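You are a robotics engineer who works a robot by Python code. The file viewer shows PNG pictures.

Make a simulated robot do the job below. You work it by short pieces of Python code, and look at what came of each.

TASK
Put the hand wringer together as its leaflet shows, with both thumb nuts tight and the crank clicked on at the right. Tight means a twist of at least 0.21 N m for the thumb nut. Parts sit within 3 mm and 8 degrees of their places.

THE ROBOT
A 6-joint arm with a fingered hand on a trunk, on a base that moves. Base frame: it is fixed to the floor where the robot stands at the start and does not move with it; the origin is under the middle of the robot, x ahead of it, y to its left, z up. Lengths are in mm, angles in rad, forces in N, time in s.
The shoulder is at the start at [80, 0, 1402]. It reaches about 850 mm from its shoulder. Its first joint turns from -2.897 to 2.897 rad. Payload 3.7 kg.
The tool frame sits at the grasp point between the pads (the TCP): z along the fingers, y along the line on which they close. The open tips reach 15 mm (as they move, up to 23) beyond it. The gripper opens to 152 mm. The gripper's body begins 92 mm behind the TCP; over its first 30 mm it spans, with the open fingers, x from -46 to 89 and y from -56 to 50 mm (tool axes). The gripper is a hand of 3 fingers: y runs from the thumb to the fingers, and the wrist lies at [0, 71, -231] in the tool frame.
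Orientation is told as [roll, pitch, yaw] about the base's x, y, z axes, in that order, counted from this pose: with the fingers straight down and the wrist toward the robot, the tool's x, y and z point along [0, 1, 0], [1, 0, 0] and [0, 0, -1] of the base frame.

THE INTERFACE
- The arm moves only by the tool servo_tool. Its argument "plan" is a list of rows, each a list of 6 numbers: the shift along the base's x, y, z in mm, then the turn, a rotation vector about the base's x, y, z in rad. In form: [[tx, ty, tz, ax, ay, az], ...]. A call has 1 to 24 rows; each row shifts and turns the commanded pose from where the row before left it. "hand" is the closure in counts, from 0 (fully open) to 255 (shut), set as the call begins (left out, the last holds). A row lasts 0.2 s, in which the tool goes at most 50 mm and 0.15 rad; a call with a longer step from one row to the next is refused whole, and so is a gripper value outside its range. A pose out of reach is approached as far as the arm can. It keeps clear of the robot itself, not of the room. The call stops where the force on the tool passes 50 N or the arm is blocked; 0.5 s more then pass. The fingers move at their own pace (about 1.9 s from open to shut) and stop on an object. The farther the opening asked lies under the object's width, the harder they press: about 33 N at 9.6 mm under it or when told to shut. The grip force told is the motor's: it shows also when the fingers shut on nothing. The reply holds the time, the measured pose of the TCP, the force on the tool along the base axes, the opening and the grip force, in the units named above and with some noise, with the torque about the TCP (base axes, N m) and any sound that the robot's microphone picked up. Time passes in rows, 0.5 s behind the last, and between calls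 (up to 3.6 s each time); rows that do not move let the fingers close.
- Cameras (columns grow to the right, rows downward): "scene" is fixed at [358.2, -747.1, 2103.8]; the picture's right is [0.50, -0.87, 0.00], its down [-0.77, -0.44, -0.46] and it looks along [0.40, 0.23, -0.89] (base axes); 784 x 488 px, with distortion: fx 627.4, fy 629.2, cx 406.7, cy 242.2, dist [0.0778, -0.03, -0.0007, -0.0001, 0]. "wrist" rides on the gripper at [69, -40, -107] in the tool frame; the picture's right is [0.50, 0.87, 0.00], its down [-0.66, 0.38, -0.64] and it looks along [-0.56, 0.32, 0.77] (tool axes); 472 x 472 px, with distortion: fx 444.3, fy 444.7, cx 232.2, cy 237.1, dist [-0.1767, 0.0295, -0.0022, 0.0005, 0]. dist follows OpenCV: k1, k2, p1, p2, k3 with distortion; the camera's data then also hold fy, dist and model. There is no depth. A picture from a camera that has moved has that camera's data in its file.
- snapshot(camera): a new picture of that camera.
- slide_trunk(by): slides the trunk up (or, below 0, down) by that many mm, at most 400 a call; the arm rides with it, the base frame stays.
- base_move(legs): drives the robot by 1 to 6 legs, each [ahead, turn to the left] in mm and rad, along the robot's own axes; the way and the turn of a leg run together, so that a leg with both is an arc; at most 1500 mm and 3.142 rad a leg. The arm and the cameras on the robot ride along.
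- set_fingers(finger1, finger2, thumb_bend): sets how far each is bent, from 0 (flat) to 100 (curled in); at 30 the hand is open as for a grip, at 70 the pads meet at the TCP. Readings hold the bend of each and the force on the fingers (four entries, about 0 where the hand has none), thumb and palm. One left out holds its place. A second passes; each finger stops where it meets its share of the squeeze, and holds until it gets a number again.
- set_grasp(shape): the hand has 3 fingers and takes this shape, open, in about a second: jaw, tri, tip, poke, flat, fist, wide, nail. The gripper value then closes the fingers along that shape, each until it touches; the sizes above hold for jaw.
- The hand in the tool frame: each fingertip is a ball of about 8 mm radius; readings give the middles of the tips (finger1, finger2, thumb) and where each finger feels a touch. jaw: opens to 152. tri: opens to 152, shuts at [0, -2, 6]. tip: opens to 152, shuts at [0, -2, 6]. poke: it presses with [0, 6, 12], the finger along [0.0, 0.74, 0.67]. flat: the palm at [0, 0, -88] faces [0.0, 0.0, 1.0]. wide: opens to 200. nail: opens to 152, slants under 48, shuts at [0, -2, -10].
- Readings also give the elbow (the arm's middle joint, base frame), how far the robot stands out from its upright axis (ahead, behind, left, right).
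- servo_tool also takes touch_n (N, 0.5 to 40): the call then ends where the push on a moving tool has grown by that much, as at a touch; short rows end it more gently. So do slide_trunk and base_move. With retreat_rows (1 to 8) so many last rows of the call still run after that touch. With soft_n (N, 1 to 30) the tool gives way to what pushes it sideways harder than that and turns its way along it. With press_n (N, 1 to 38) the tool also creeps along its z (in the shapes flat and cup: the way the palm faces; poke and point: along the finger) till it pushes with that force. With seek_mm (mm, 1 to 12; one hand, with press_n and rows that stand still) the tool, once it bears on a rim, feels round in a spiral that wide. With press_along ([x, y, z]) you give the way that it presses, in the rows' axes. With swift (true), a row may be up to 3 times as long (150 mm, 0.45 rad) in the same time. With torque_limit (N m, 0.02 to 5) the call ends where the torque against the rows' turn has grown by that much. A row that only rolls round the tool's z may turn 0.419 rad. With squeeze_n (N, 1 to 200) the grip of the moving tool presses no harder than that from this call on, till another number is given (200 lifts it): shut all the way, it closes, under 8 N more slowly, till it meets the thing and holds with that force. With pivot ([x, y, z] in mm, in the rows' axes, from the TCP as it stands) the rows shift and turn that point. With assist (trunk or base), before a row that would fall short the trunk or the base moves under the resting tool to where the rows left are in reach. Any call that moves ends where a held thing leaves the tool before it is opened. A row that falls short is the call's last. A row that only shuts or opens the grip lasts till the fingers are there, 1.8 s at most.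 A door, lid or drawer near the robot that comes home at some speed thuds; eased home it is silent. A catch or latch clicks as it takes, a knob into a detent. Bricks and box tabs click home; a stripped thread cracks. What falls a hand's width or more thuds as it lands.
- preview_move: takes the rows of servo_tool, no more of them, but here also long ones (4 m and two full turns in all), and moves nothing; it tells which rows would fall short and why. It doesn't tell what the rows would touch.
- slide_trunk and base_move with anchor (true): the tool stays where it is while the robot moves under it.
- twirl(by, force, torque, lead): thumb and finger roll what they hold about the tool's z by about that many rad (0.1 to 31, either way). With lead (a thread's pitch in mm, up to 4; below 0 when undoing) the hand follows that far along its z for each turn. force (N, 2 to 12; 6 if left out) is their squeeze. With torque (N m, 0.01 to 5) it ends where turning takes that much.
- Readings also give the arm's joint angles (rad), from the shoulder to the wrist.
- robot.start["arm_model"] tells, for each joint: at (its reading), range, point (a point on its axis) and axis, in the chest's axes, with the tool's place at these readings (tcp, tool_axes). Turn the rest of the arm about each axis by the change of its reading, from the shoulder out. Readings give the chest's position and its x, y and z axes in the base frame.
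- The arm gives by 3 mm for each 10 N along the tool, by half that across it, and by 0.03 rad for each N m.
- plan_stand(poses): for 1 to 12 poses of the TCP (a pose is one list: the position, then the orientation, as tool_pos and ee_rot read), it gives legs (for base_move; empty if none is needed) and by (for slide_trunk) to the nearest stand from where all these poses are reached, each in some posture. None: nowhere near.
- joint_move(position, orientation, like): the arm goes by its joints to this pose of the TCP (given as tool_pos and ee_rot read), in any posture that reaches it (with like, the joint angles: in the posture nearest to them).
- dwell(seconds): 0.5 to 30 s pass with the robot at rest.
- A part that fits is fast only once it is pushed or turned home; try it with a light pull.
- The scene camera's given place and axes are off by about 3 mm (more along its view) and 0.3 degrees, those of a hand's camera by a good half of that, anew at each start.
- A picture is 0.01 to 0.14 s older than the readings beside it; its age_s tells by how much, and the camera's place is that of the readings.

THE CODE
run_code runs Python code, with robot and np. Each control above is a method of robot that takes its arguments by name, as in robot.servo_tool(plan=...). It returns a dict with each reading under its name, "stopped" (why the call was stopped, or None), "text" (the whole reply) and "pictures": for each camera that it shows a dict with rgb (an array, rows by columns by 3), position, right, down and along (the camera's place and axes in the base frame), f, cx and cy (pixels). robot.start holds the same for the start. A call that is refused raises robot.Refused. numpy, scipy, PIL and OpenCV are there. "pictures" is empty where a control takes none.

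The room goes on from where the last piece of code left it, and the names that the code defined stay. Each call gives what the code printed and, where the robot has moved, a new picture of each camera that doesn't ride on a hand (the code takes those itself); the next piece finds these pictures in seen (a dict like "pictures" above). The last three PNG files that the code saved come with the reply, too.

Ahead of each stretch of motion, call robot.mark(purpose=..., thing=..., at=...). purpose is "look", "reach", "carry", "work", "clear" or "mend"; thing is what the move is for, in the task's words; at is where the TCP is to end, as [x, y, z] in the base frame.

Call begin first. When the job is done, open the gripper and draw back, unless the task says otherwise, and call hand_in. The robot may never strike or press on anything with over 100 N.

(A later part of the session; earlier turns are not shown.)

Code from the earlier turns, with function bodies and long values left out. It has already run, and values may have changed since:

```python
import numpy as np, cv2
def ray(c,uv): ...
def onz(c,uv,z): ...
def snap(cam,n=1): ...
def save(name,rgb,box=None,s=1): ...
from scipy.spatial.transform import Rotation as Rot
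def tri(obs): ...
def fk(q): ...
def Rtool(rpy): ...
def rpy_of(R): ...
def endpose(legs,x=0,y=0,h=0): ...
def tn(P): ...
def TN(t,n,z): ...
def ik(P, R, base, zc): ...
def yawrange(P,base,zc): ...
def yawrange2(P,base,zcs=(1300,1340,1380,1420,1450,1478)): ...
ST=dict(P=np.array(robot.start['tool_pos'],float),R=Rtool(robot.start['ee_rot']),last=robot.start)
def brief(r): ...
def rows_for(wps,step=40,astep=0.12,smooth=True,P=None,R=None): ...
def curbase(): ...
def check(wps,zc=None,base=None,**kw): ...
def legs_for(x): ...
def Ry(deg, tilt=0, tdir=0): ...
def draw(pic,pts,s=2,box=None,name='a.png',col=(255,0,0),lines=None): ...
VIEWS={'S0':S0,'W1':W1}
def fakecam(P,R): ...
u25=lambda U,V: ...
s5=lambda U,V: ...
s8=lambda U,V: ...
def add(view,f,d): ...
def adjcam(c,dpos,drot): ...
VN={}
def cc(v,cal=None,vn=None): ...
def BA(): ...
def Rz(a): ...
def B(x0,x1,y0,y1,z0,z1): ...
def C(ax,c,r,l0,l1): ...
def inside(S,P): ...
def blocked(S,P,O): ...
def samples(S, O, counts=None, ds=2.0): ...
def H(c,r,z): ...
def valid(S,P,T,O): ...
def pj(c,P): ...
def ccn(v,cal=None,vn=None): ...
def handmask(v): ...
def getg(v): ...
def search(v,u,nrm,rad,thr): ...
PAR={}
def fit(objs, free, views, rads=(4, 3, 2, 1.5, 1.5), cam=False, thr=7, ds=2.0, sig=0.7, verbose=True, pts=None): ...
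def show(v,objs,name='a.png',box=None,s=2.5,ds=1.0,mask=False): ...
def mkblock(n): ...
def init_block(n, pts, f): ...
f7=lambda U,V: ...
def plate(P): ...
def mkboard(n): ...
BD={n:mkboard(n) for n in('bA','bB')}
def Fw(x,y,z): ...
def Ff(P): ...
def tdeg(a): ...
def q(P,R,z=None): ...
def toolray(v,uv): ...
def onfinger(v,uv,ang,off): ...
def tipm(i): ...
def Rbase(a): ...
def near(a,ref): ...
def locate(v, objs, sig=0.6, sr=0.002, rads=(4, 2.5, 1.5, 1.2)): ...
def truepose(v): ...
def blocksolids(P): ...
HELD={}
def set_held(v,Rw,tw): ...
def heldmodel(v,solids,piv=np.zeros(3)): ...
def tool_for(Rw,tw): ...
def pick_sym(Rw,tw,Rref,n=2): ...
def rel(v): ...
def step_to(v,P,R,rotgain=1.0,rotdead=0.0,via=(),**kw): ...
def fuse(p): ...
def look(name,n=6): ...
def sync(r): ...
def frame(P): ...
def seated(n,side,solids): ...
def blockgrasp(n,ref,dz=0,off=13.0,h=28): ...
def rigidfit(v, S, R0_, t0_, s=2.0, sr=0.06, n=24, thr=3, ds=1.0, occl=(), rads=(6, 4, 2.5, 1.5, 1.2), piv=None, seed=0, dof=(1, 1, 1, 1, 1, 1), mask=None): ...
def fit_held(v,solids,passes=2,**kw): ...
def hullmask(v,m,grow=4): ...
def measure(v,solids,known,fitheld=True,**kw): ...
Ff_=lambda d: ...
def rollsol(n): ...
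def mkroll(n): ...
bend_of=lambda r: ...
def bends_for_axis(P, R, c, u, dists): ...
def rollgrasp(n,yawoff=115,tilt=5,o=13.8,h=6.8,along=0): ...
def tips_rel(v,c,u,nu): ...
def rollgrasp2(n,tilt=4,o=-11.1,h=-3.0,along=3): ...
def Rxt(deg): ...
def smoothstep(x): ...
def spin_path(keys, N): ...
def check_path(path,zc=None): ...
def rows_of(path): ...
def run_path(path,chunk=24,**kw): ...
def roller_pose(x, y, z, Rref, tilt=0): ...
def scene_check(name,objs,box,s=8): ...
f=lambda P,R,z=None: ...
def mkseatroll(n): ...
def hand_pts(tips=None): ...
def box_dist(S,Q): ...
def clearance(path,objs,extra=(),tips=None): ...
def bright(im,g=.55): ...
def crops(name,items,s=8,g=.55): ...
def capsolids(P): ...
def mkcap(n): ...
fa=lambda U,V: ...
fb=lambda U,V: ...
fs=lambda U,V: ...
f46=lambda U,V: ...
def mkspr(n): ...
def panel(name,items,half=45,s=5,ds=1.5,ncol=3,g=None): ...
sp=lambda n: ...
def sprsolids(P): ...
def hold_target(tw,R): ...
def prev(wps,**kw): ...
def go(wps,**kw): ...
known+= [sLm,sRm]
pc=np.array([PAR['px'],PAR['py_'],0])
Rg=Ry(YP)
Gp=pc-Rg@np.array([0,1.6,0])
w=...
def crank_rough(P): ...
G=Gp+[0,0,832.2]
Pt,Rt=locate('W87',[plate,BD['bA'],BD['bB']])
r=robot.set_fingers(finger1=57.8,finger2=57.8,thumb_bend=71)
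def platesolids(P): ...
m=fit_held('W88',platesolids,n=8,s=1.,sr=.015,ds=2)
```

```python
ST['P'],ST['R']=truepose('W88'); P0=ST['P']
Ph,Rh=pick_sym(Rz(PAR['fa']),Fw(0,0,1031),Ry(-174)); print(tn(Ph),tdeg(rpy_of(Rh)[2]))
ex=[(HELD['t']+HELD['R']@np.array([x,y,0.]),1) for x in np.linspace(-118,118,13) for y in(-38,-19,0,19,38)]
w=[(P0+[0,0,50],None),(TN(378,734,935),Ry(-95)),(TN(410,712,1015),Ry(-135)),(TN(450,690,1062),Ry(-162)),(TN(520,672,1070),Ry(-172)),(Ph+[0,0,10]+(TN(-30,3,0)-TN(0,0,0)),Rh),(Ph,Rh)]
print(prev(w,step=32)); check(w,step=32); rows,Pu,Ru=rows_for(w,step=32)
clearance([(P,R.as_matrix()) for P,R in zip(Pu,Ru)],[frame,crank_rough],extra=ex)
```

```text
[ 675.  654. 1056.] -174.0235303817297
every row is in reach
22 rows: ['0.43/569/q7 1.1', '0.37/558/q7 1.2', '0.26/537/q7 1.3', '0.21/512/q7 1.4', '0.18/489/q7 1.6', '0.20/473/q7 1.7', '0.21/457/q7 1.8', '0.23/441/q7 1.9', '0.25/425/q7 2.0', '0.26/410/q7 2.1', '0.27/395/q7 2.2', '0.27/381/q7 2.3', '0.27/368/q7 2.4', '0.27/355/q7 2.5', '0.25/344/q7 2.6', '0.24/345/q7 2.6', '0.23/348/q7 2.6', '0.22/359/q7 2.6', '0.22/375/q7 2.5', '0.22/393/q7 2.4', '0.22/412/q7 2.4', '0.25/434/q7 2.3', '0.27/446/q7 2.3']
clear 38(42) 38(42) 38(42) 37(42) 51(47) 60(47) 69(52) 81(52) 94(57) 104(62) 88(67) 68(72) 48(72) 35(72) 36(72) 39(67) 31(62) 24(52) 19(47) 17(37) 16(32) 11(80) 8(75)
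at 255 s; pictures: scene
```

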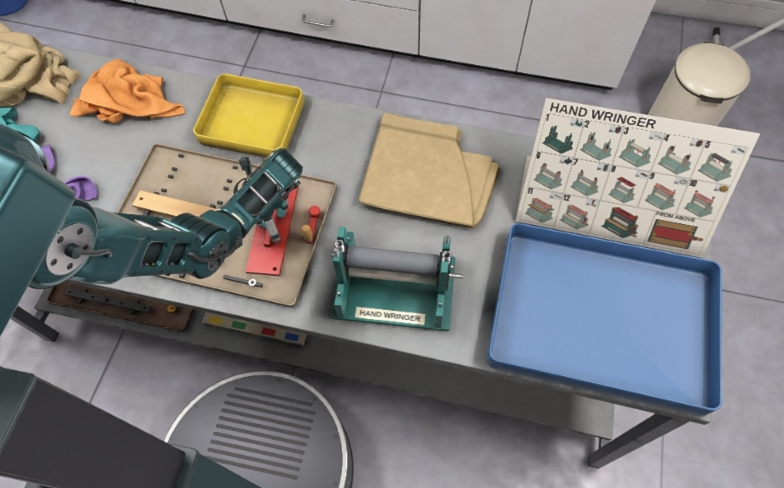

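```python
robot.mark(purpose='carry',thing='top plate',at=[float(x) for x in Ph-[0,0,32]])
r=go([(P0+[0,0,50],None)],step=20)
look('W89'); m=fit_held('W89',platesolids,n=10,s=1.,sr=.03,ds=2)
tilt=np.degrees(np.arccos(abs(HELD['R'][2,2]))); print('tilt',tilt)
if tilt<4:
    Ph,Rh=pick_sym(Rz(PAR['fa']),Fw(0,0,1031.5),Ry(-174))
    w=w[1:5]+[(Ph+[0,0,10]+(TN(-30,3,0)-TN(0,0,0)),Rh),(Ph,Rh)]
    r=go(w,step=32)
    m,pf=measure('W90',platesolids,known,s=.6,sr=.012,ds=1.5)
    show('W90',[frame,m],'a.png',s=2.8,ds=3)
else: show('W89',[m],'a.png',s=2.5,ds=2)
```

```text
stopped: None | clock=256.5 tool_pos=[811.1, -129.6, 882.6] ee_rot=[-0.003, -0.002, -1.154] ft_force=[0.3, 0.1, -5.9] ft_torque=[0.03, 0.03, 0.0] finger_gap=25.1 gripper_force=16.5 bend=[56.0, 56.0, 70.0] finger forces=[8.3, 8.2, 0.0, 0.0, 16.5, 0.0] fingertips=[[30.6, 17.1, 6.5], [-29.9, 16.9, 6.3], [0.4, -9.7, 7.8]] joint angles=[0.236, 0.3, 0.0, 1.23, 0.66, -1.763, 1.278]
    touch : [[30.0, 11.4, 7.0], [-29.5, 11.4, 6.3], [-0.2, -5.0, 6.8]]
    joints allow a turn about the tool's z of : [1.571, -0.698]
    chest [371.4, -246.3, 1474.2] elbow [577.9, -213.4, 1160.9] base [368.6, -244.6, 0.305]
    meas-cmd [ 0.2 -0.6 -0.5] [ 0.    -0.001 -0.   ]
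rigidfit W89 pts 266 scores [133, 133, 133, 133, 131, 127] dx [ 0.09 -0.56  0.04] [-0.7  0.6 -0. ]
rigidfit W89 pts 266 scores [133, 127, 115, 111] dx [ 0.01 -0.01 -0.05] [-0.  0. -0.]
held t [ 2.14  3.95 25.6 ] axes [[1.0, 0.005, 0.018], [0.005, -1.0, -0.006], [0.018, 0.006, -1.0]]
tilt 1.1082234397921027
stopped: stopped in row 7: the held thing left the tool; the commanded pose is now the measured one | clock=258.2 tool_pos=[809.4, -156.8, 969.5] ee_rot=[0.005, 0.003, -1.642] ft_force=[-0.4, 0.3, 0.3] ft_torque=[0.01, 0.02, -0.01] finger_gap=21.1 gripper_force=0.1 bend=[57.0, 57.0, 72.0] finger forces=[0.0, 0.0, 0.0, 0.1, 0.0, 0.0] fingertips=[[28.0, 16.0, 6.3], [-27.8, 15.8, 6.4], [-0.3, -6.0, 5.5]] joint angles=[0.323, 0.188, 0.0, 1.728, 0.721, -1.792, 1.836]
    joints allow a turn about the tool's z of : [1.047, -0.349]
    stopped in row 7 : the held thing left the tool; the commanded pose is now the measured one
    chest [372.1, -245.4, 1474.2] elbow [541.9, -221.6, 1146.2] base [368.6, -244.6, 0.305]
    meas-cmd [-17.6 290.2 -87.5] [0.016 0.006 1.089]
locate W90 83 0.28 [-0.1985 -0.0928 -0.1074  0.0001  0.0002 -0.0003]
rigidfit W90 pts 338 scores [20, 20, 20, 20, 20, 19] dx [0.3  0.55 0.01] [-0.1 -0.2 -0.4]
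rigidfit W90 pts 340 scores [22, 20, 19, 19] dx [0.1  0.04 0.12] [ 0.1 -0.1 -0. ]
held t [ 2.53  3.38 25.44] axes [[1.0, 0.012, 0.013], [0.012, -1.0, -0.006], [0.013, 0.006, -1.0]]
part in frame [-271.43  104.03  943.96] rot deg [ 0.19  0.7  61.84]
at 258 s; pictures: scene, a.png
```

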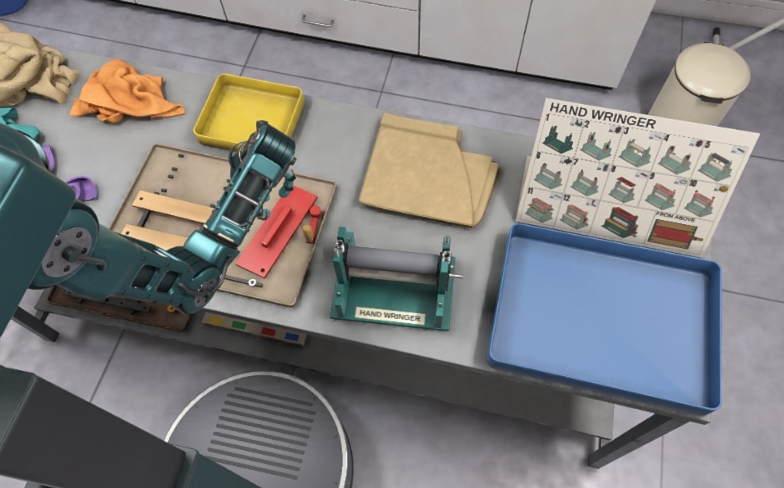

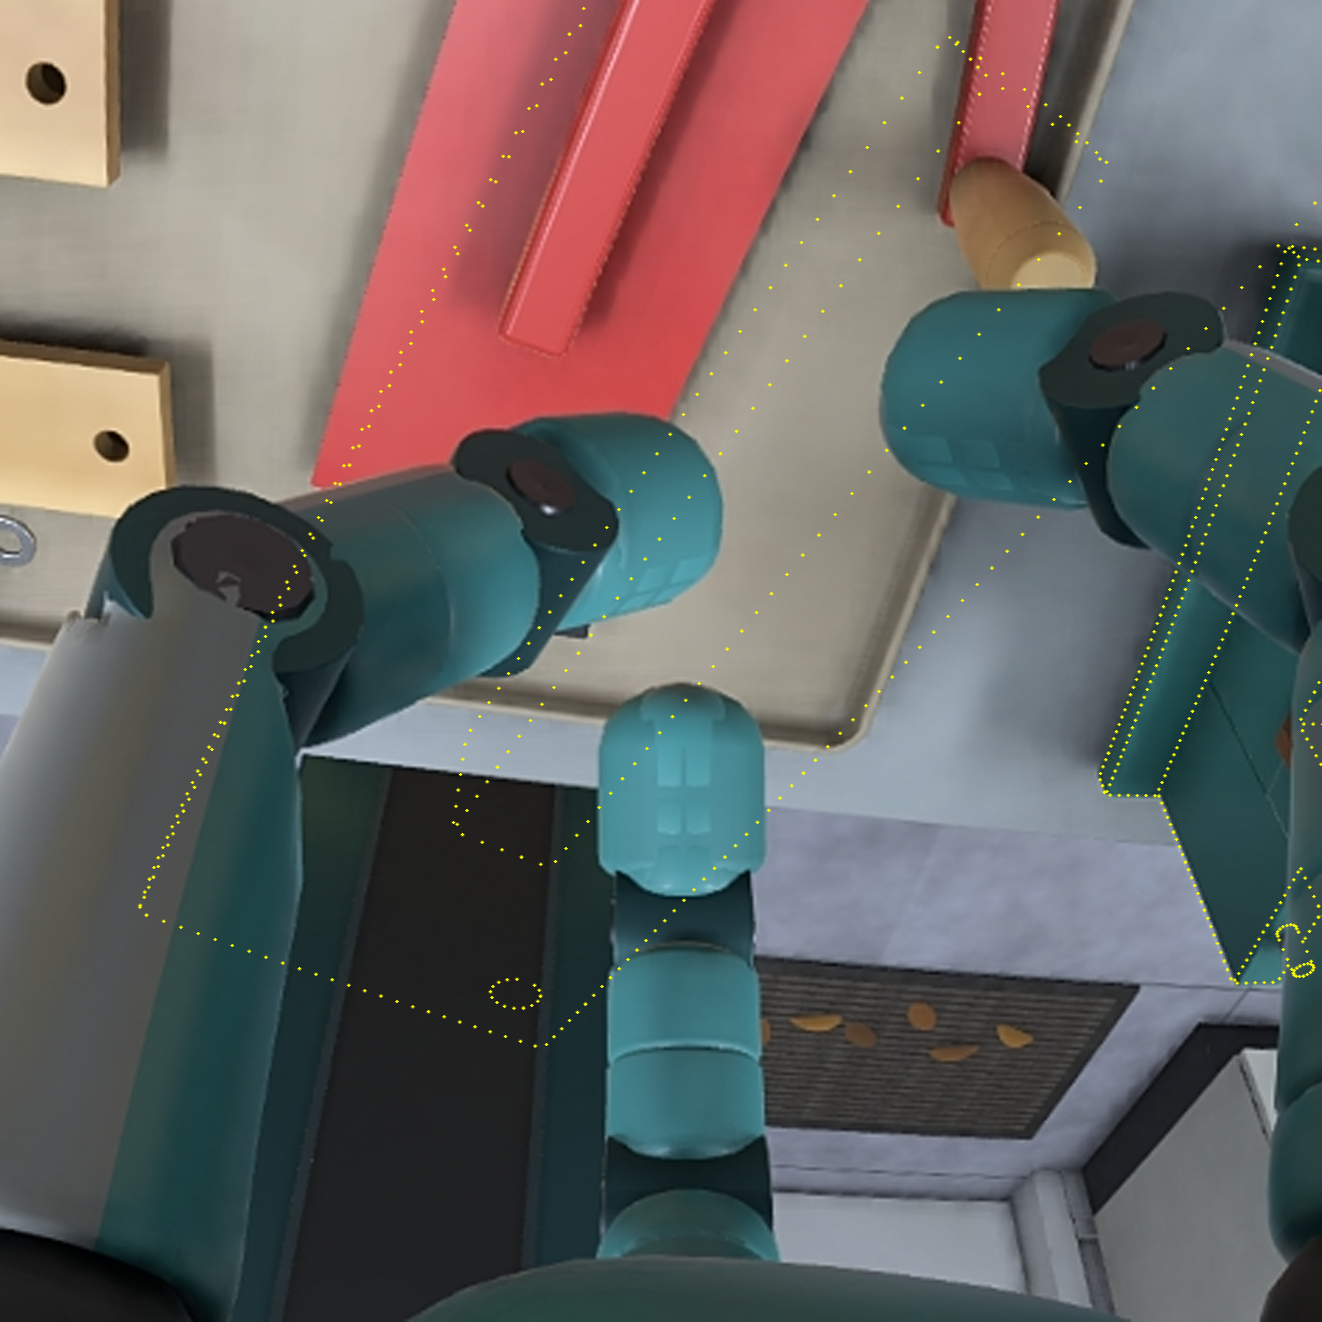

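```python
print(ST['last']['text'])
VIEWS['W90'].pop('mask',None); VIEWS['W90'].pop('mask0',None)
VIEWS['S6']=snap('scene',8)
save('b.png',VIEWS['S6']['rgb'],(170,150,380,320),6)
save('c.png',VIEWS['S5']['rgb'],(170,150,380,320),6)
locate('W90',[frame,BD['bA'],BD['bB']])
c=ccn('W90')
a=onz(c,[[313/2.8,484/2.8],[455/2.8,0],[866/2.8,0],[672/2.8,412/2.8]],815.4); print([tn(x) for x in a])
old=(PAR['px'],PAR['py_'],PAR['pa'])
d=(a[1]-a[0]); ang=np.arctan2(d[1],d[0]); print(np.degrees(ang-PAR['pa']))
cen=a[0]+Rz(ang)@np.array([118,-38,0]); PAR.update(px=cen[0],py_=cen[1],pa=ang)
fit([(plate,None)],dict(px=3,py_=3,pa=.03),['W90','S6'])
print(tn(np.array([PAR['px'],PAR['py_'],0])),tdeg(PAR['pa']))
show('W90',[plate,BD['bA'],BD['bB']],'a.png',s=2.5,ds=2)
```

```text
clock: 258.2
tool_pos: [809.4, -156.8, 969.5]
ee_rot: [0.005, 0.003, -1.642]
ft_force: [-0.4, 0.3, 0.3]
ft_torque: [0.01, 0.02, -0.01]
finger_gap: 21.1
gripper_force: 0.1
shape: fingers
bend: [57.0, 57.0, 72.0]
finger forces: [0.0, 0.0, 0.0, 0.1, 0.0, 0.0]
fingertips: [[28.0, 16.0, 6.3], [-27.8, 15.8, 6.4], [-0.3, -6.0, 5.5]]
joint angles: [0.323, 0.188, 0.0, 1.728, 0.721, -1.792, 1.836]
elbow: [541.9, -221.6, 1146.2]
joints allow a turn about the tool's z of: [1.047, -0.349]
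trunk travel left (down, up): [-834.0, 6.0]
robot x, y, heading: [368.6, -244.6, 0.305]
stands out: [554.0, 268.0, 304.0, 304.0]
chest position: [372.1, -245.4, 1474.2]
chest axes: [[0.953, 0.3029, -0.0008], [-0.3029, 0.953, 0.0], [0.0008, 0.0002, 1.0]]
stopped in row 7: the held thing left the tool; the commanded pose is now the measured one
locate W90 301 0.24 [-0.1008  0.4483  0.4853  0.0002 -0.0006 -0.    ]
[array([318., 629., 815.]), array([347., 747., 815.]), array([428., 759., 815.]), array([405., 661., 815.])]
-20.17314487055196
n 594 median|r| 0.25 px=815.5(0.2) py_=-144.7(0.0) pa=0.0578(0.0009)
[383. 734.   0.] -14.189234425604752
at 258 s; pictures: b.png, c.png, a.png
```

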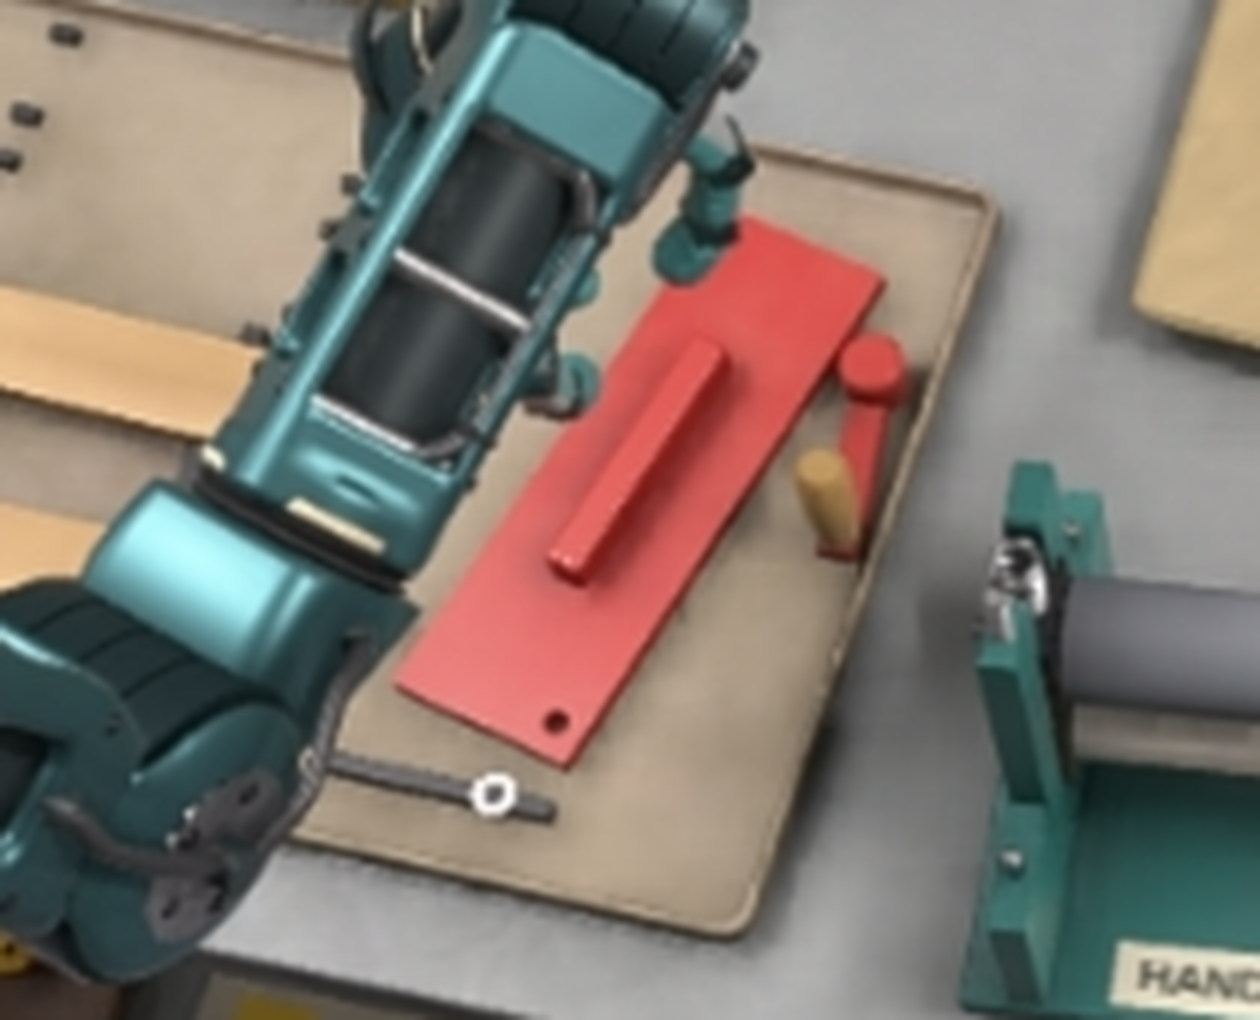

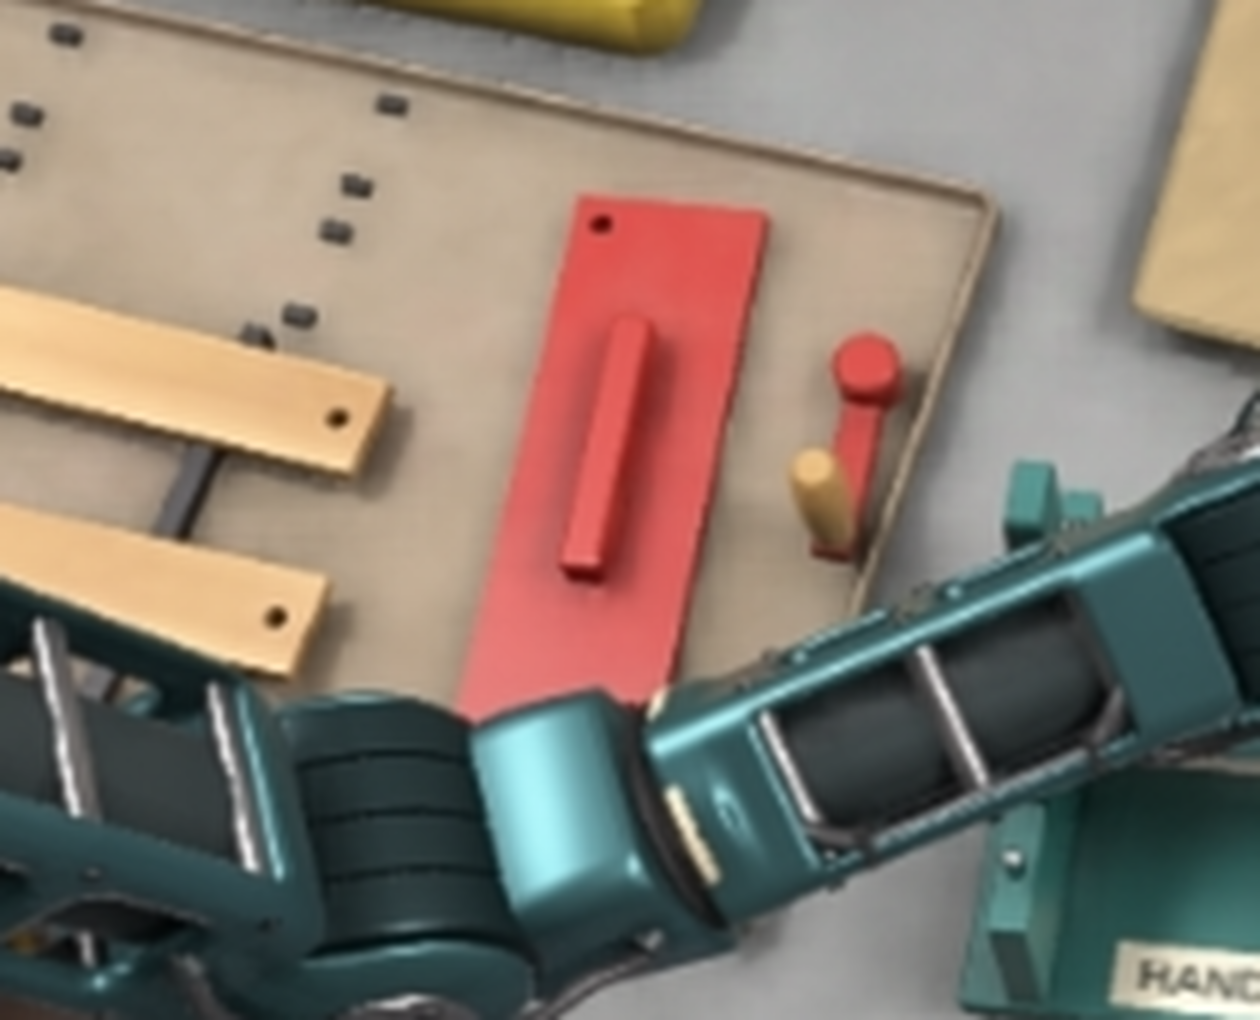

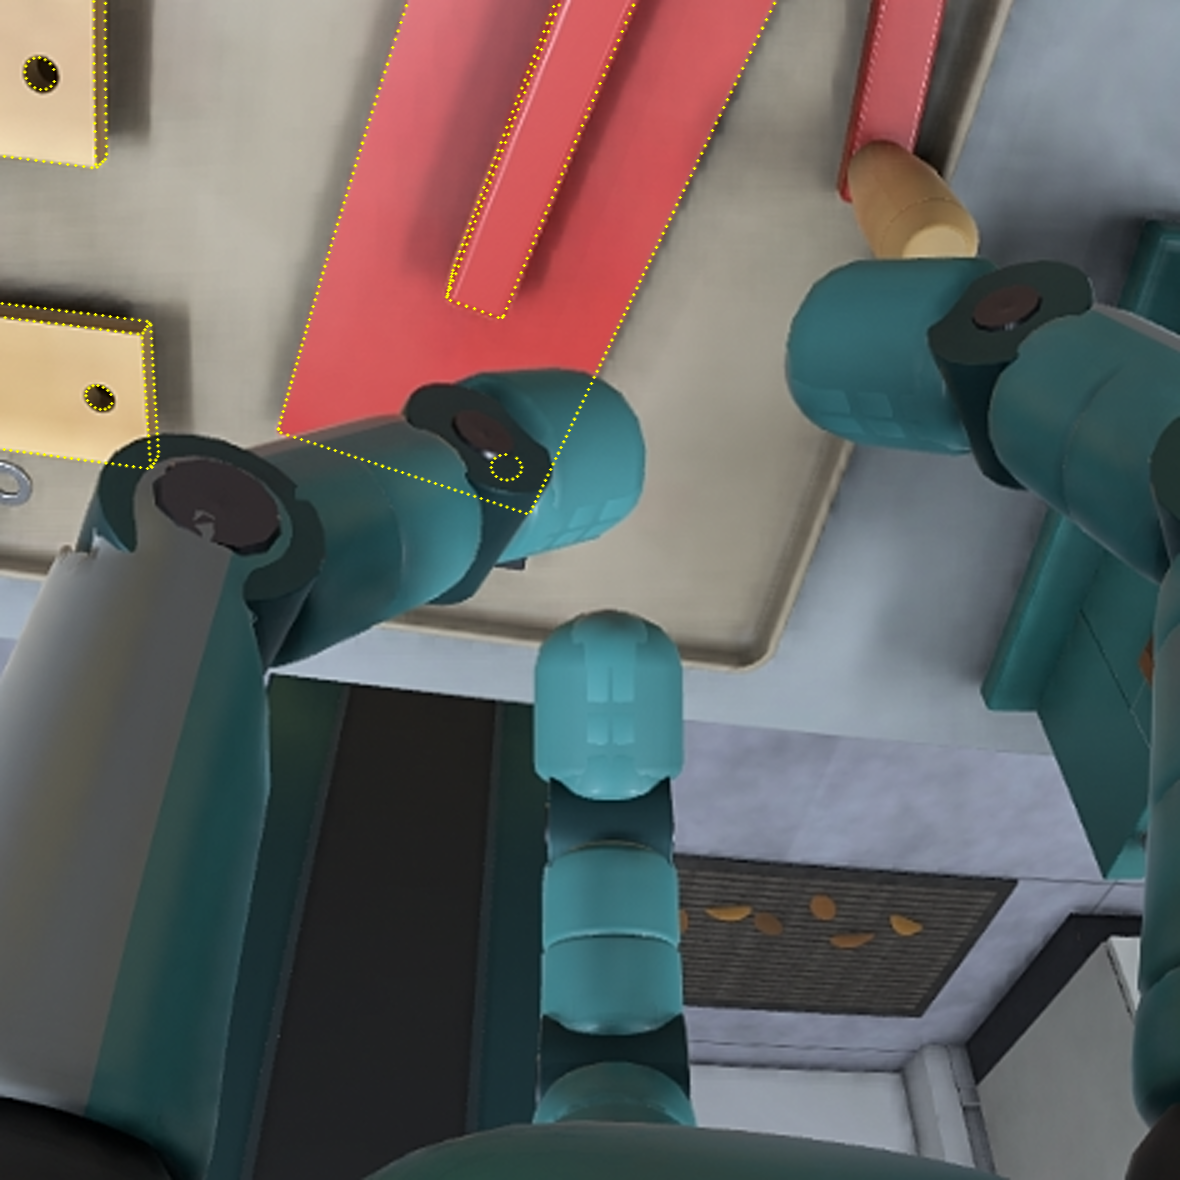

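```python
ST['P'],ST['R']=truepose('W90')
pc=np.array([PAR['px'],PAR['py_'],0]); YP=tdeg(PAR['pa'])-90; Rg=Ry(YP); Gp=pc-Rg@np.array([0,2.0,0])
robot.mark(purpose='mend',thing='top plate',at=[float(x) for x in Gp+[0,0,830.8]])
w=[(Gp+[0,0,905],Rg),(Gp+[0,0,856],Rg)]
print(prev(w))
r=go(w,step=30,hand=135,squeeze_n=200)
look('W91'); Pt,Rt=locate('W91',[plate,BD['bA'],BD['bB']]); print(Pt-Gp,Pt-np.array(r['tool_pos']),np.degrees(Rot.from_matrix(Rt@Rg.T).as_rotvec()))
G=Gp+[0,0,831.0]+Rz(PAR['pa'])@np.array([1.,0,0])
r=step_to('W91',G,Rg,rotdead=.012,step=10)
look('W92'); Pt,Rt=locate('W92',[plate,BD['bA'],BD['bB']]); print(Pt-G,Pt-np.array(r['tool_pos']),np.degrees(Rot.from_matrix(Rt@Rg.T).as_rotvec()))
print(((Pt+VIEWS['W92']['tips']@Rt.T-pc)@Rz(PAR['pa'])).round(1))
show('W92',[plate],'a.png',s=2.5,ds=2)
```

```text
every row is in reach
stopped: None | clock=259.6 tool_pos=[813.7, -142.5, 856.4] ee_rot=[-0.004, 0.0, -1.515] ft_force=[0.0, -0.2, -0.5] ft_torque=[0.0, 0.0, 0.0] finger_gap=71.3 gripper_force=0.0 bend=[51.0, 51.0, 51.0] finger forces=[0.0, 0.0, 0.0, 0.1, 0.0, 0.0] fingertips=[[38.0, 22.2, 6.0], [-38.2, 21.5, 6.7], [0.6, -43.6, 6.0]] joint angles=[0.281, 0.239, 0.0, 1.225, 0.698, -1.511, 1.484]
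    joints allow a turn about the tool's z of : [1.222, -4.712]
    chest [369.8, -247.7, 1473.3] elbow [563.2, -219.4, 1151.1] base [368.6, -244.6, 0.305]
    meas-cmd [-1.6  0.2  0.4] [-0.     0.004 -0.002]
locate W91 481 0.26 [-0.4731  1.9704 -0.284  -0.003   0.0011  0.0004]
[ -1.46262743   1.3434954  856.79537698] [0.17905395 1.18813467 0.39537698] [-0.17676851  0.31083629 -0.09391324]
stopped: None | clock=260.6 tool_pos=[816.9, -143.5, 832.4] ee_rot=[-0.002, 0.0, -1.515] ft_force=[0.3, -0.2, 0.6] ft_torque=[-0.01, -0.01, 0.04] finger_gap=71.4 gripper_force=0.0 bend=[51.0, 51.0, 51.0] finger forces=[0.1, 0.0, 0.0, 0.0, 0.0, 0.1] fingertips=[[38.0, 22.2, 6.0], [-38.2, 21.5, 6.7], [0.6, -43.6, 6.0]] joint angles=[0.286, 0.281, 0.0, 1.061, 0.707, -1.421, 1.4]
    joints allow a turn about the tool's z of : [1.222, -1.396]
    chest [369.8, -247.8, 1473.2] elbow [573.2, -220.9, 1156.3] base [368.6, -244.6, 0.305]
    meas-cmd [ 0.4 -1.   1.4] [ 0.003 -0.003 -0.   ]
locate W92 424 0.27 [-0.5732  0.6865 -0.8129 -0.0028  0.0015  0.0009]
[ 1.38806781 -0.57267212  0.42481609] [ 0.82808017  0.32971875 -0.97518391] [-0.14635591  0.2477838  -0.0935152 ]
[[ 40.3 -20.9 825.3]
 [-35.9 -20.1 824.9]
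 [  3.   44.9 825.3]]
at 261 s; pictures: scene, a.png
```

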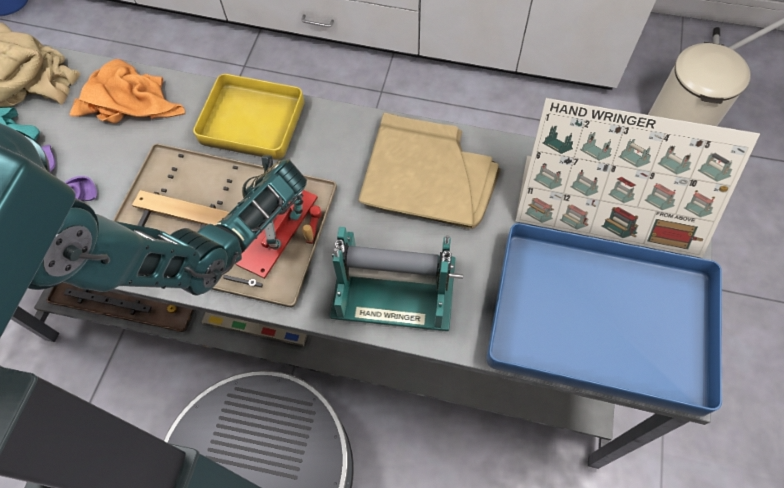

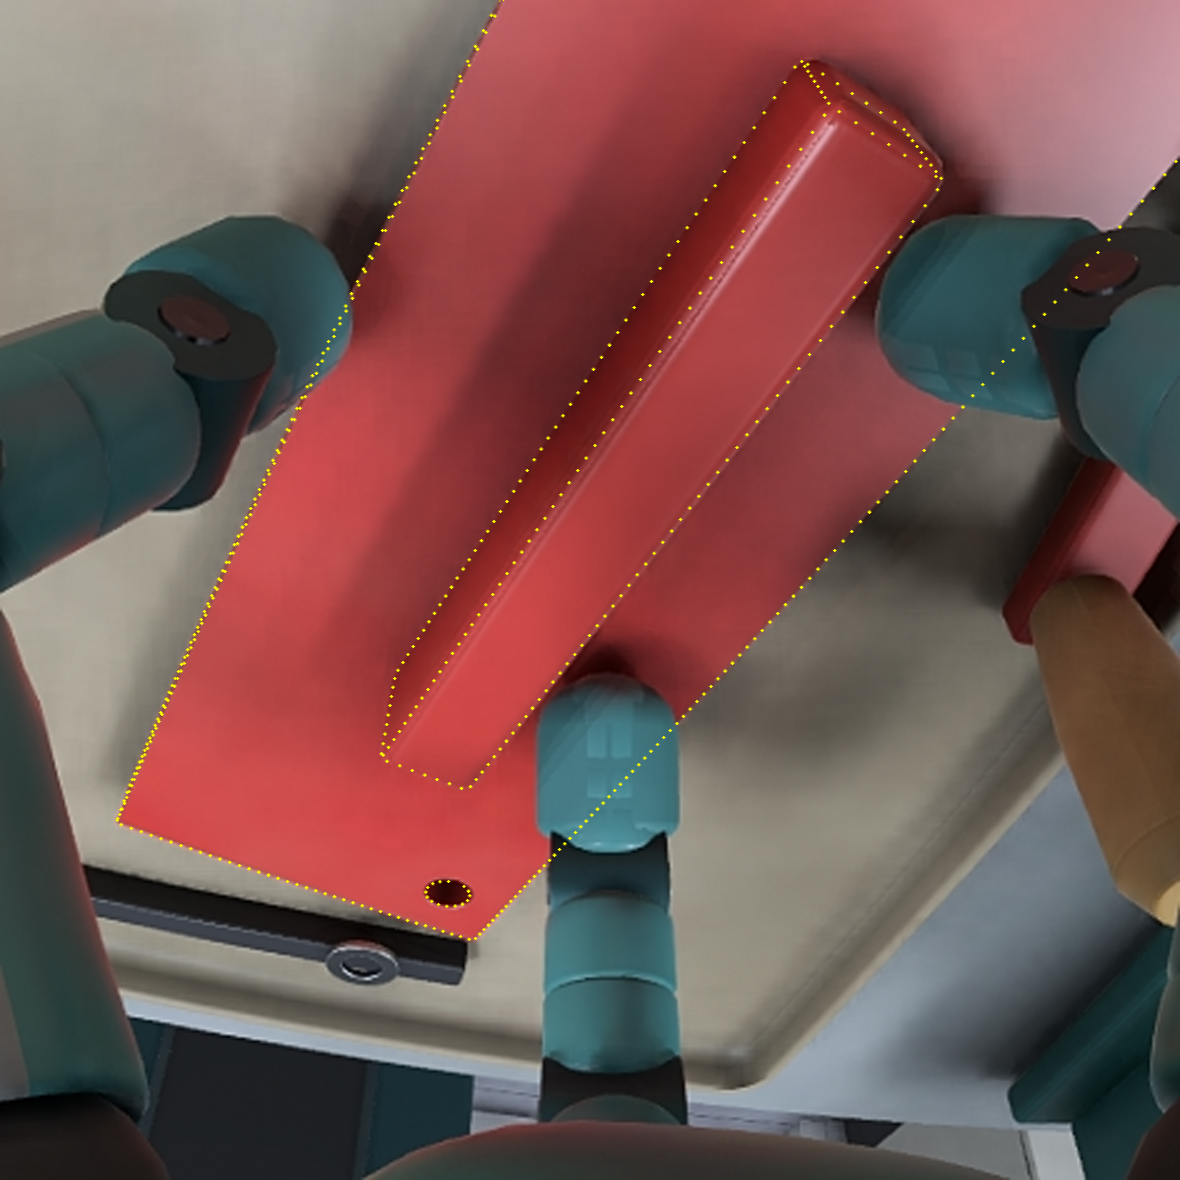

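```python
d=Rz(PAR['pa'])@np.array([-1.4,0,0])+[0,0,-1.5]
r=robot.servo_tool(plan=[[*map(float,d),0,0,0]]+[[0]*6]*5,hand=255); ST['last']=r; brief(r)
look('W93'); VN['W93']=VN['W92'].copy()
set_held('W93',Rz(PAR['pa']),np.array([PAR['px'],PAR['py_'],PAR['zt']]))
m=fit_held('W93',platesolids,n=20,s=3.,sr=.02,ds=2)
show('W93',[m],'a.png',s=2.5,ds=2)
```

```text
stopped: None | clock=262.3 tool_pos=[815.9, -144.8, 830.3] ee_rot=[-0.002, 0.0, -1.515] ft_force=[-0.3, -2.4, 0.7] ft_torque=[-0.05, 0.02, 0.03] finger_gap=28.9 gripper_force=0.0 bend=[59.0, 59.0, 65.0] finger forces=[0.7, 1.9, 0.1, 0.0, 0.3, 0.0] fingertips=[[25.2, 14.1, 5.8], [-23.4, 14.0, 6.3], [0.5, -18.1, 5.7]] joint angles=[0.29, 0.276, 0.0, 1.063, 0.707, -1.419, 1.395]
    mean force : [0.28, -0.23, 0.96]
    touch : [[25.3, 8.5, 10.5], [-24.1, 8.9, 10.8], [4.6, -20.4, 16.5]]
    joints allow a turn about the tool's z of : [1.222, -1.396]
    chest [369.9, -247.2, 1473.4] elbow [572.8, -221.3, 1155.3] base [368.6, -244.6, 0.305]
rigidfit W93 pts 272 scores [147, 146, 146, 142, 142, 134] dx [ 0.4  -0.52 -0.05] [0.3 0.2 0.1]
rigidfit W93 pts 272 scores [149, 93, 30, 18] dx [-0.08 -0.01 -0.01] [ 0. -0.  0.]
held t [-0.15 -0.52 22.6 ] axes [[1.0, -0.002, -0.001], [-0.002, -1.0, -0.008], [-0.001, 0.008, -1.0]]
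at 262 s; pictures: scene, a.png
```

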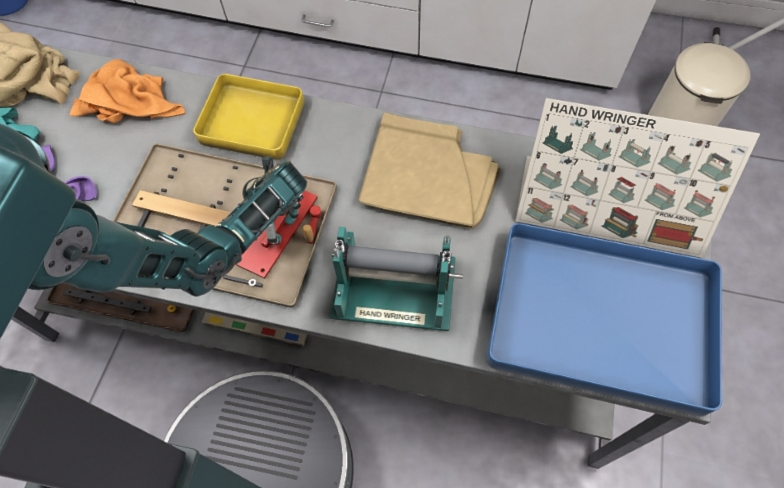

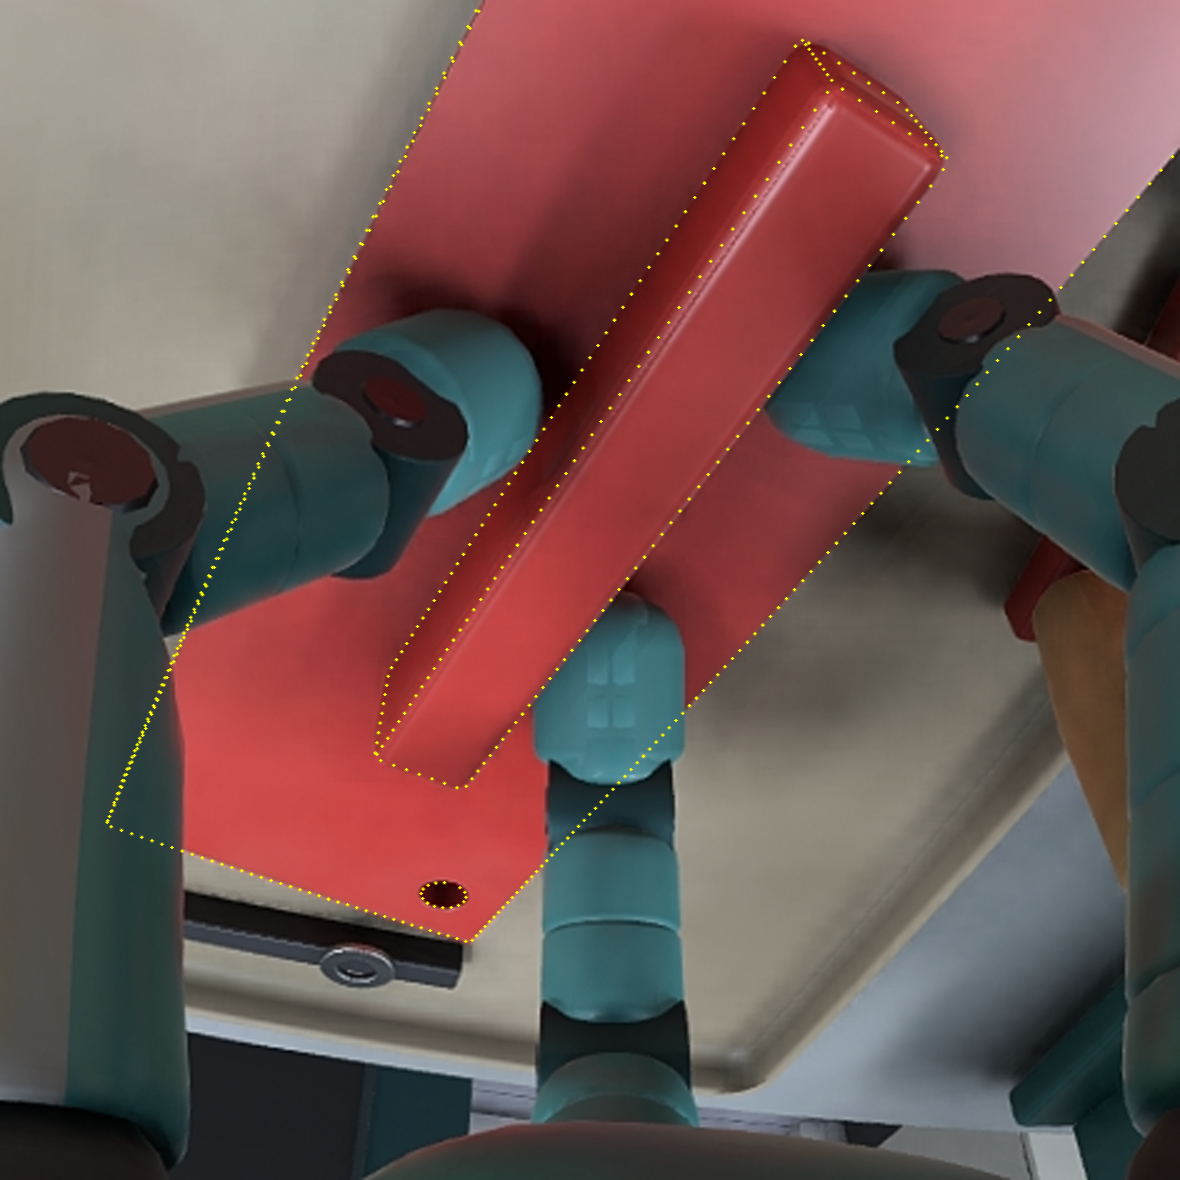

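```python
r=robot.servo_tool(plan=[[0]*6]*4,hand=255); ST['last']=r; brief(r)
```

```text
stopped: None | clock=263.6 tool_pos=[816.2, -144.3, 830.6] ee_rot=[-0.003, 0.002, -1.515] ft_force=[0.0, -0.3, 1.7] ft_torque=[0.02, -0.04, 0.0] finger_gap=24.2 gripper_force=32.9 bend=[70.0, 70.0, 65.0] finger forces=[21.2, 23.5, 0.1, 0.0, 43.5, 0.0] fingertips=[[10.9, 5.8, -0.6], [-10.6, 6.1, 1.2], [-0.4, -20.6, 7.5]] joint angles=[0.29, 0.278, 0.0, 1.061, 0.71, -1.421, 1.393]
    mean force : [-0.69, -1.53, 1.96]
    touch : [[10.3, 0.3, 5.9], [-10.5, -0.3, 6.6], [0.0, -15.7, 7.3]]
    joints allow a turn about the tool's z of : [1.222, -1.396]
    chest [369.8, -247.0, 1473.4] elbow [574.9, -219.5, 1154.2] base [368.6, -244.6, 0.305]
at 264 s; pictures: scene
```

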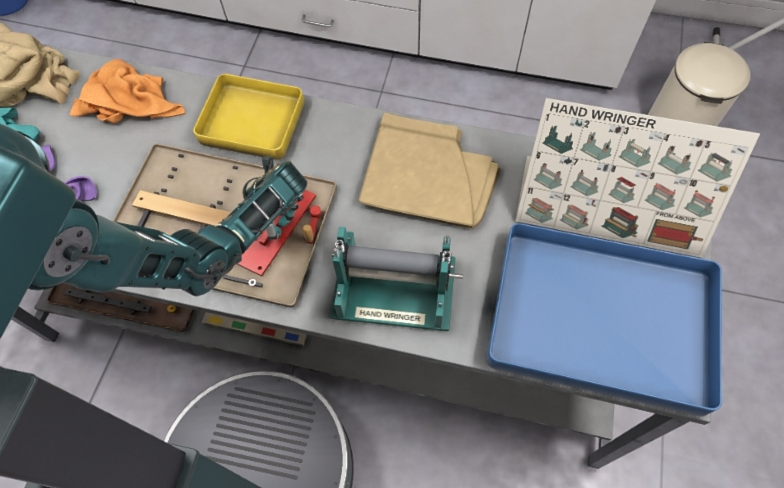

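```python
look('W94'); VN['W94']=VN['W92'].copy()
HELD['t']=HELD['t']+[0,-7.3,0]
m=fit_held('W94',platesolids,n=30,s=2.,sr=.05,ds=2)
show('W94',[m],'a.png',s=2.5,ds=2)
save('b.png',bright(VIEWS['W94']['rgb'],.7),(130,100,370,340),5)
```

```text
rigidfit W94 pts 229 scores [135, 134, 134, 131, 131, 119] dx [ 0.92 -0.51 -0.49] [-0.2 -0.3 -0.6]
rigidfit W94 pts 259 scores [148, 112, 57, 48] dx [0.02 0.05 0.1 ] [ 0.1 -0.   0. ]
held t [ 0.91 -7.14 22.94] axes [[1.0, 0.009, -0.008], [0.009, -1.0, -0.006], [-0.008, 0.006, -1.0]]
at 264 s; pictures: a.png, b.png
```

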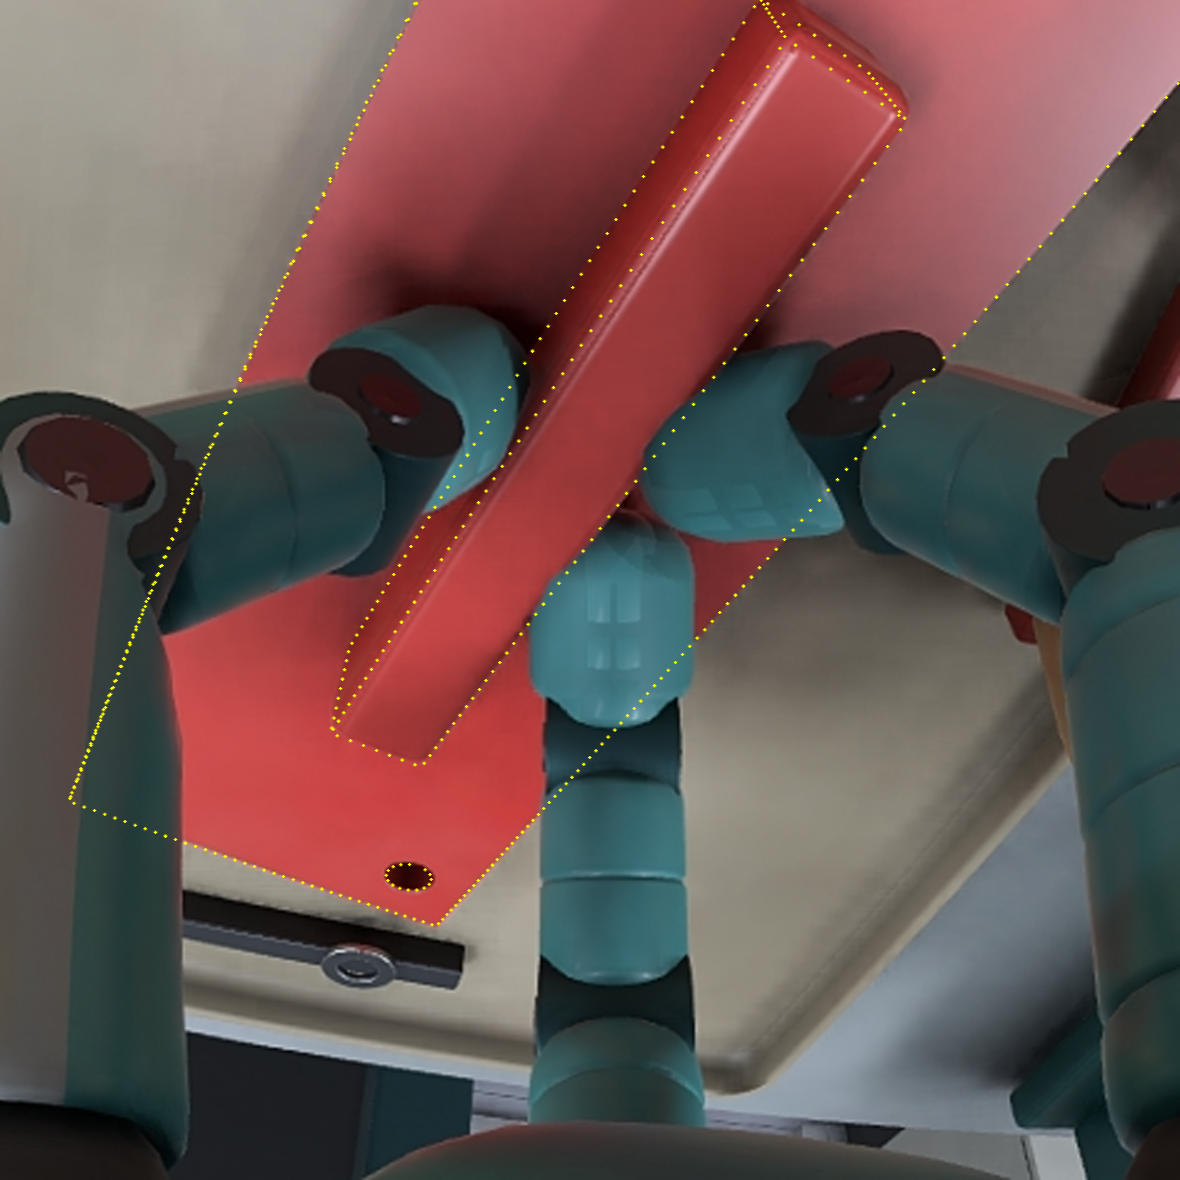

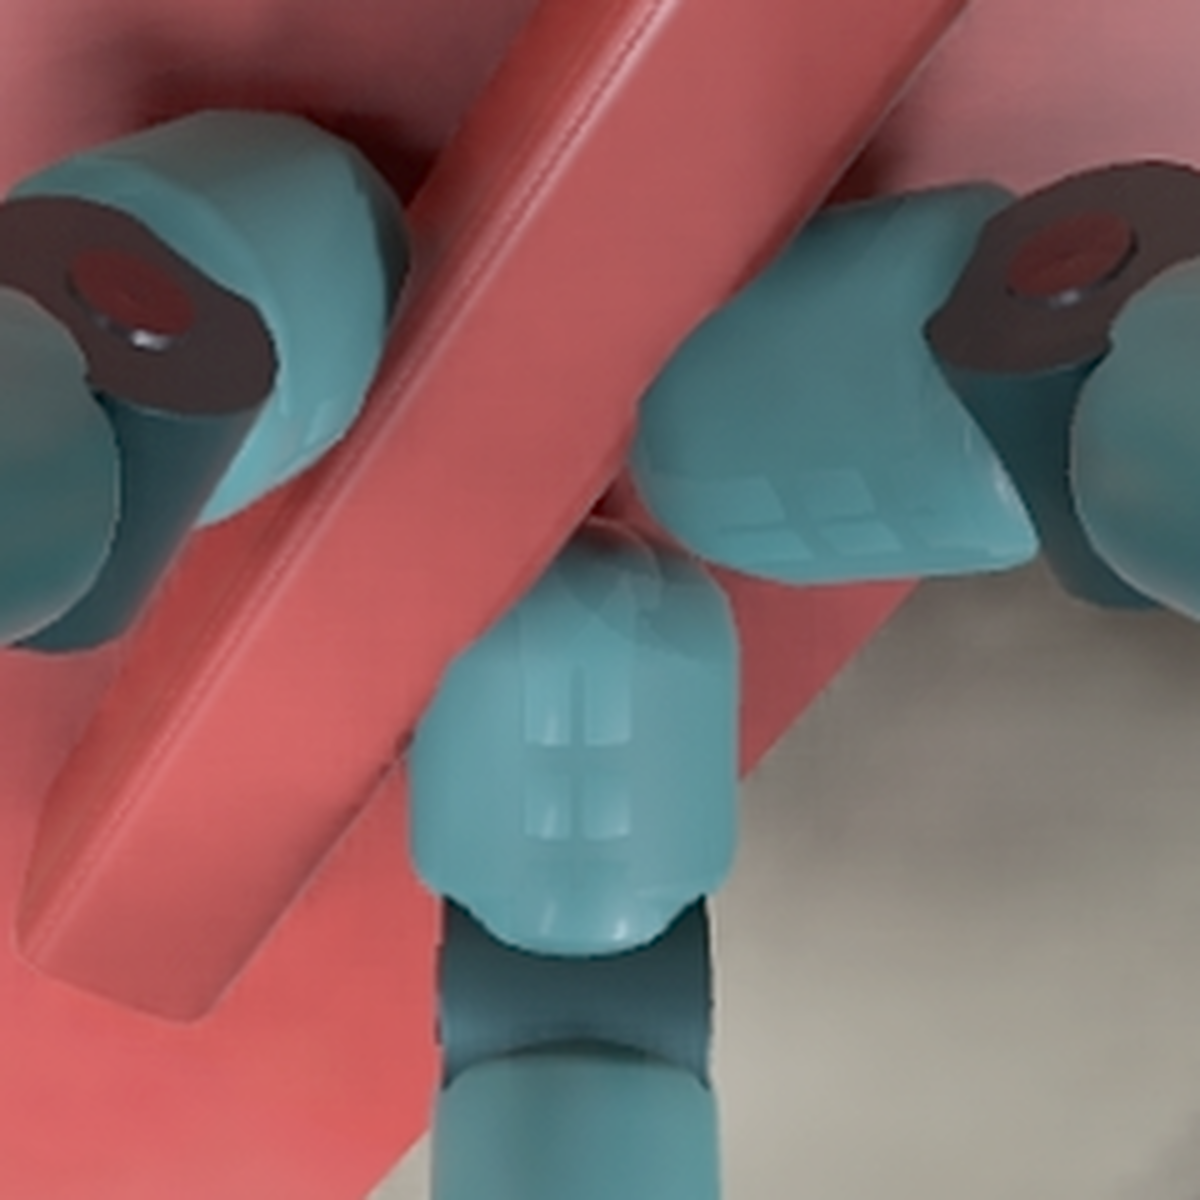

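```python
ST['P'],ST['R']=truepose('W94'); P0=ST['P']
robot.mark(purpose='carry',thing='top plate',at=[float(x) for x in Fw(0,0,1022)])
r=go([(P0+[0,0,12],None)],step=5,extra=3)
look('W95'); m=fit_held('W95',platesolids,n=30,s=1.5,sr=.06,ds=2)
show('W95',[m],'a.png',s=2.5,ds=2)
```

```text
stopped: None | clock=265.5 tool_pos=[815.3, -143.5, 840.3] ee_rot=[-0.003, -0.002, -1.515] ft_force=[0.0, 0.2, -3.8] ft_torque=[-0.02, 0.0, -0.02] finger_gap=23.6 gripper_force=33.3 bend=[70.0, 70.0, 65.0] finger forces=[19.8, 25.0, 0.0, 0.0, 44.8, 0.0] fingertips=[[11.5, 5.9, 1.2], [-10.6, 6.1, 1.2], [-0.4, -20.6, 7.5]] joint angles=[0.284, 0.262, 0.0, 1.131, 0.702, -1.459, 1.435]
    mean force : [0.0, 0.27, -4.58]
    touch : [[10.5, -0.1, 6.1], [-10.1, -1.0, 7.3], [-0.1, -16.4, 7.2]]
    joints allow a turn about the tool's z of : [1.222, -4.712]
    chest [370.6, -246.5, 1474.2] elbow [569.2, -220.6, 1152.9] base [368.6, -244.6, 0.305]
    meas-cmd [-1.4  1.6 -1.4] [-0.001 -0.002 -0.001]
rigidfit W95 pts 259 scores [155, 154, 154, 154, 154, 154] dx [ 1.08  0.04 -0.21] [-0.2  1.4 -0.2]
rigidfit W95 pts 255 scores [153, 117, 117, 39] dx [ 0.09  0.   -0.01] [-0.  0. -0.]
held t [ 1.74 -7.06 23.4 ] axes [[1.0, 0.013, 0.018], [0.013, -1.0, -0.004], [0.018, 0.004, -1.0]]
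at 265 s; pictures: scene, a.png
```

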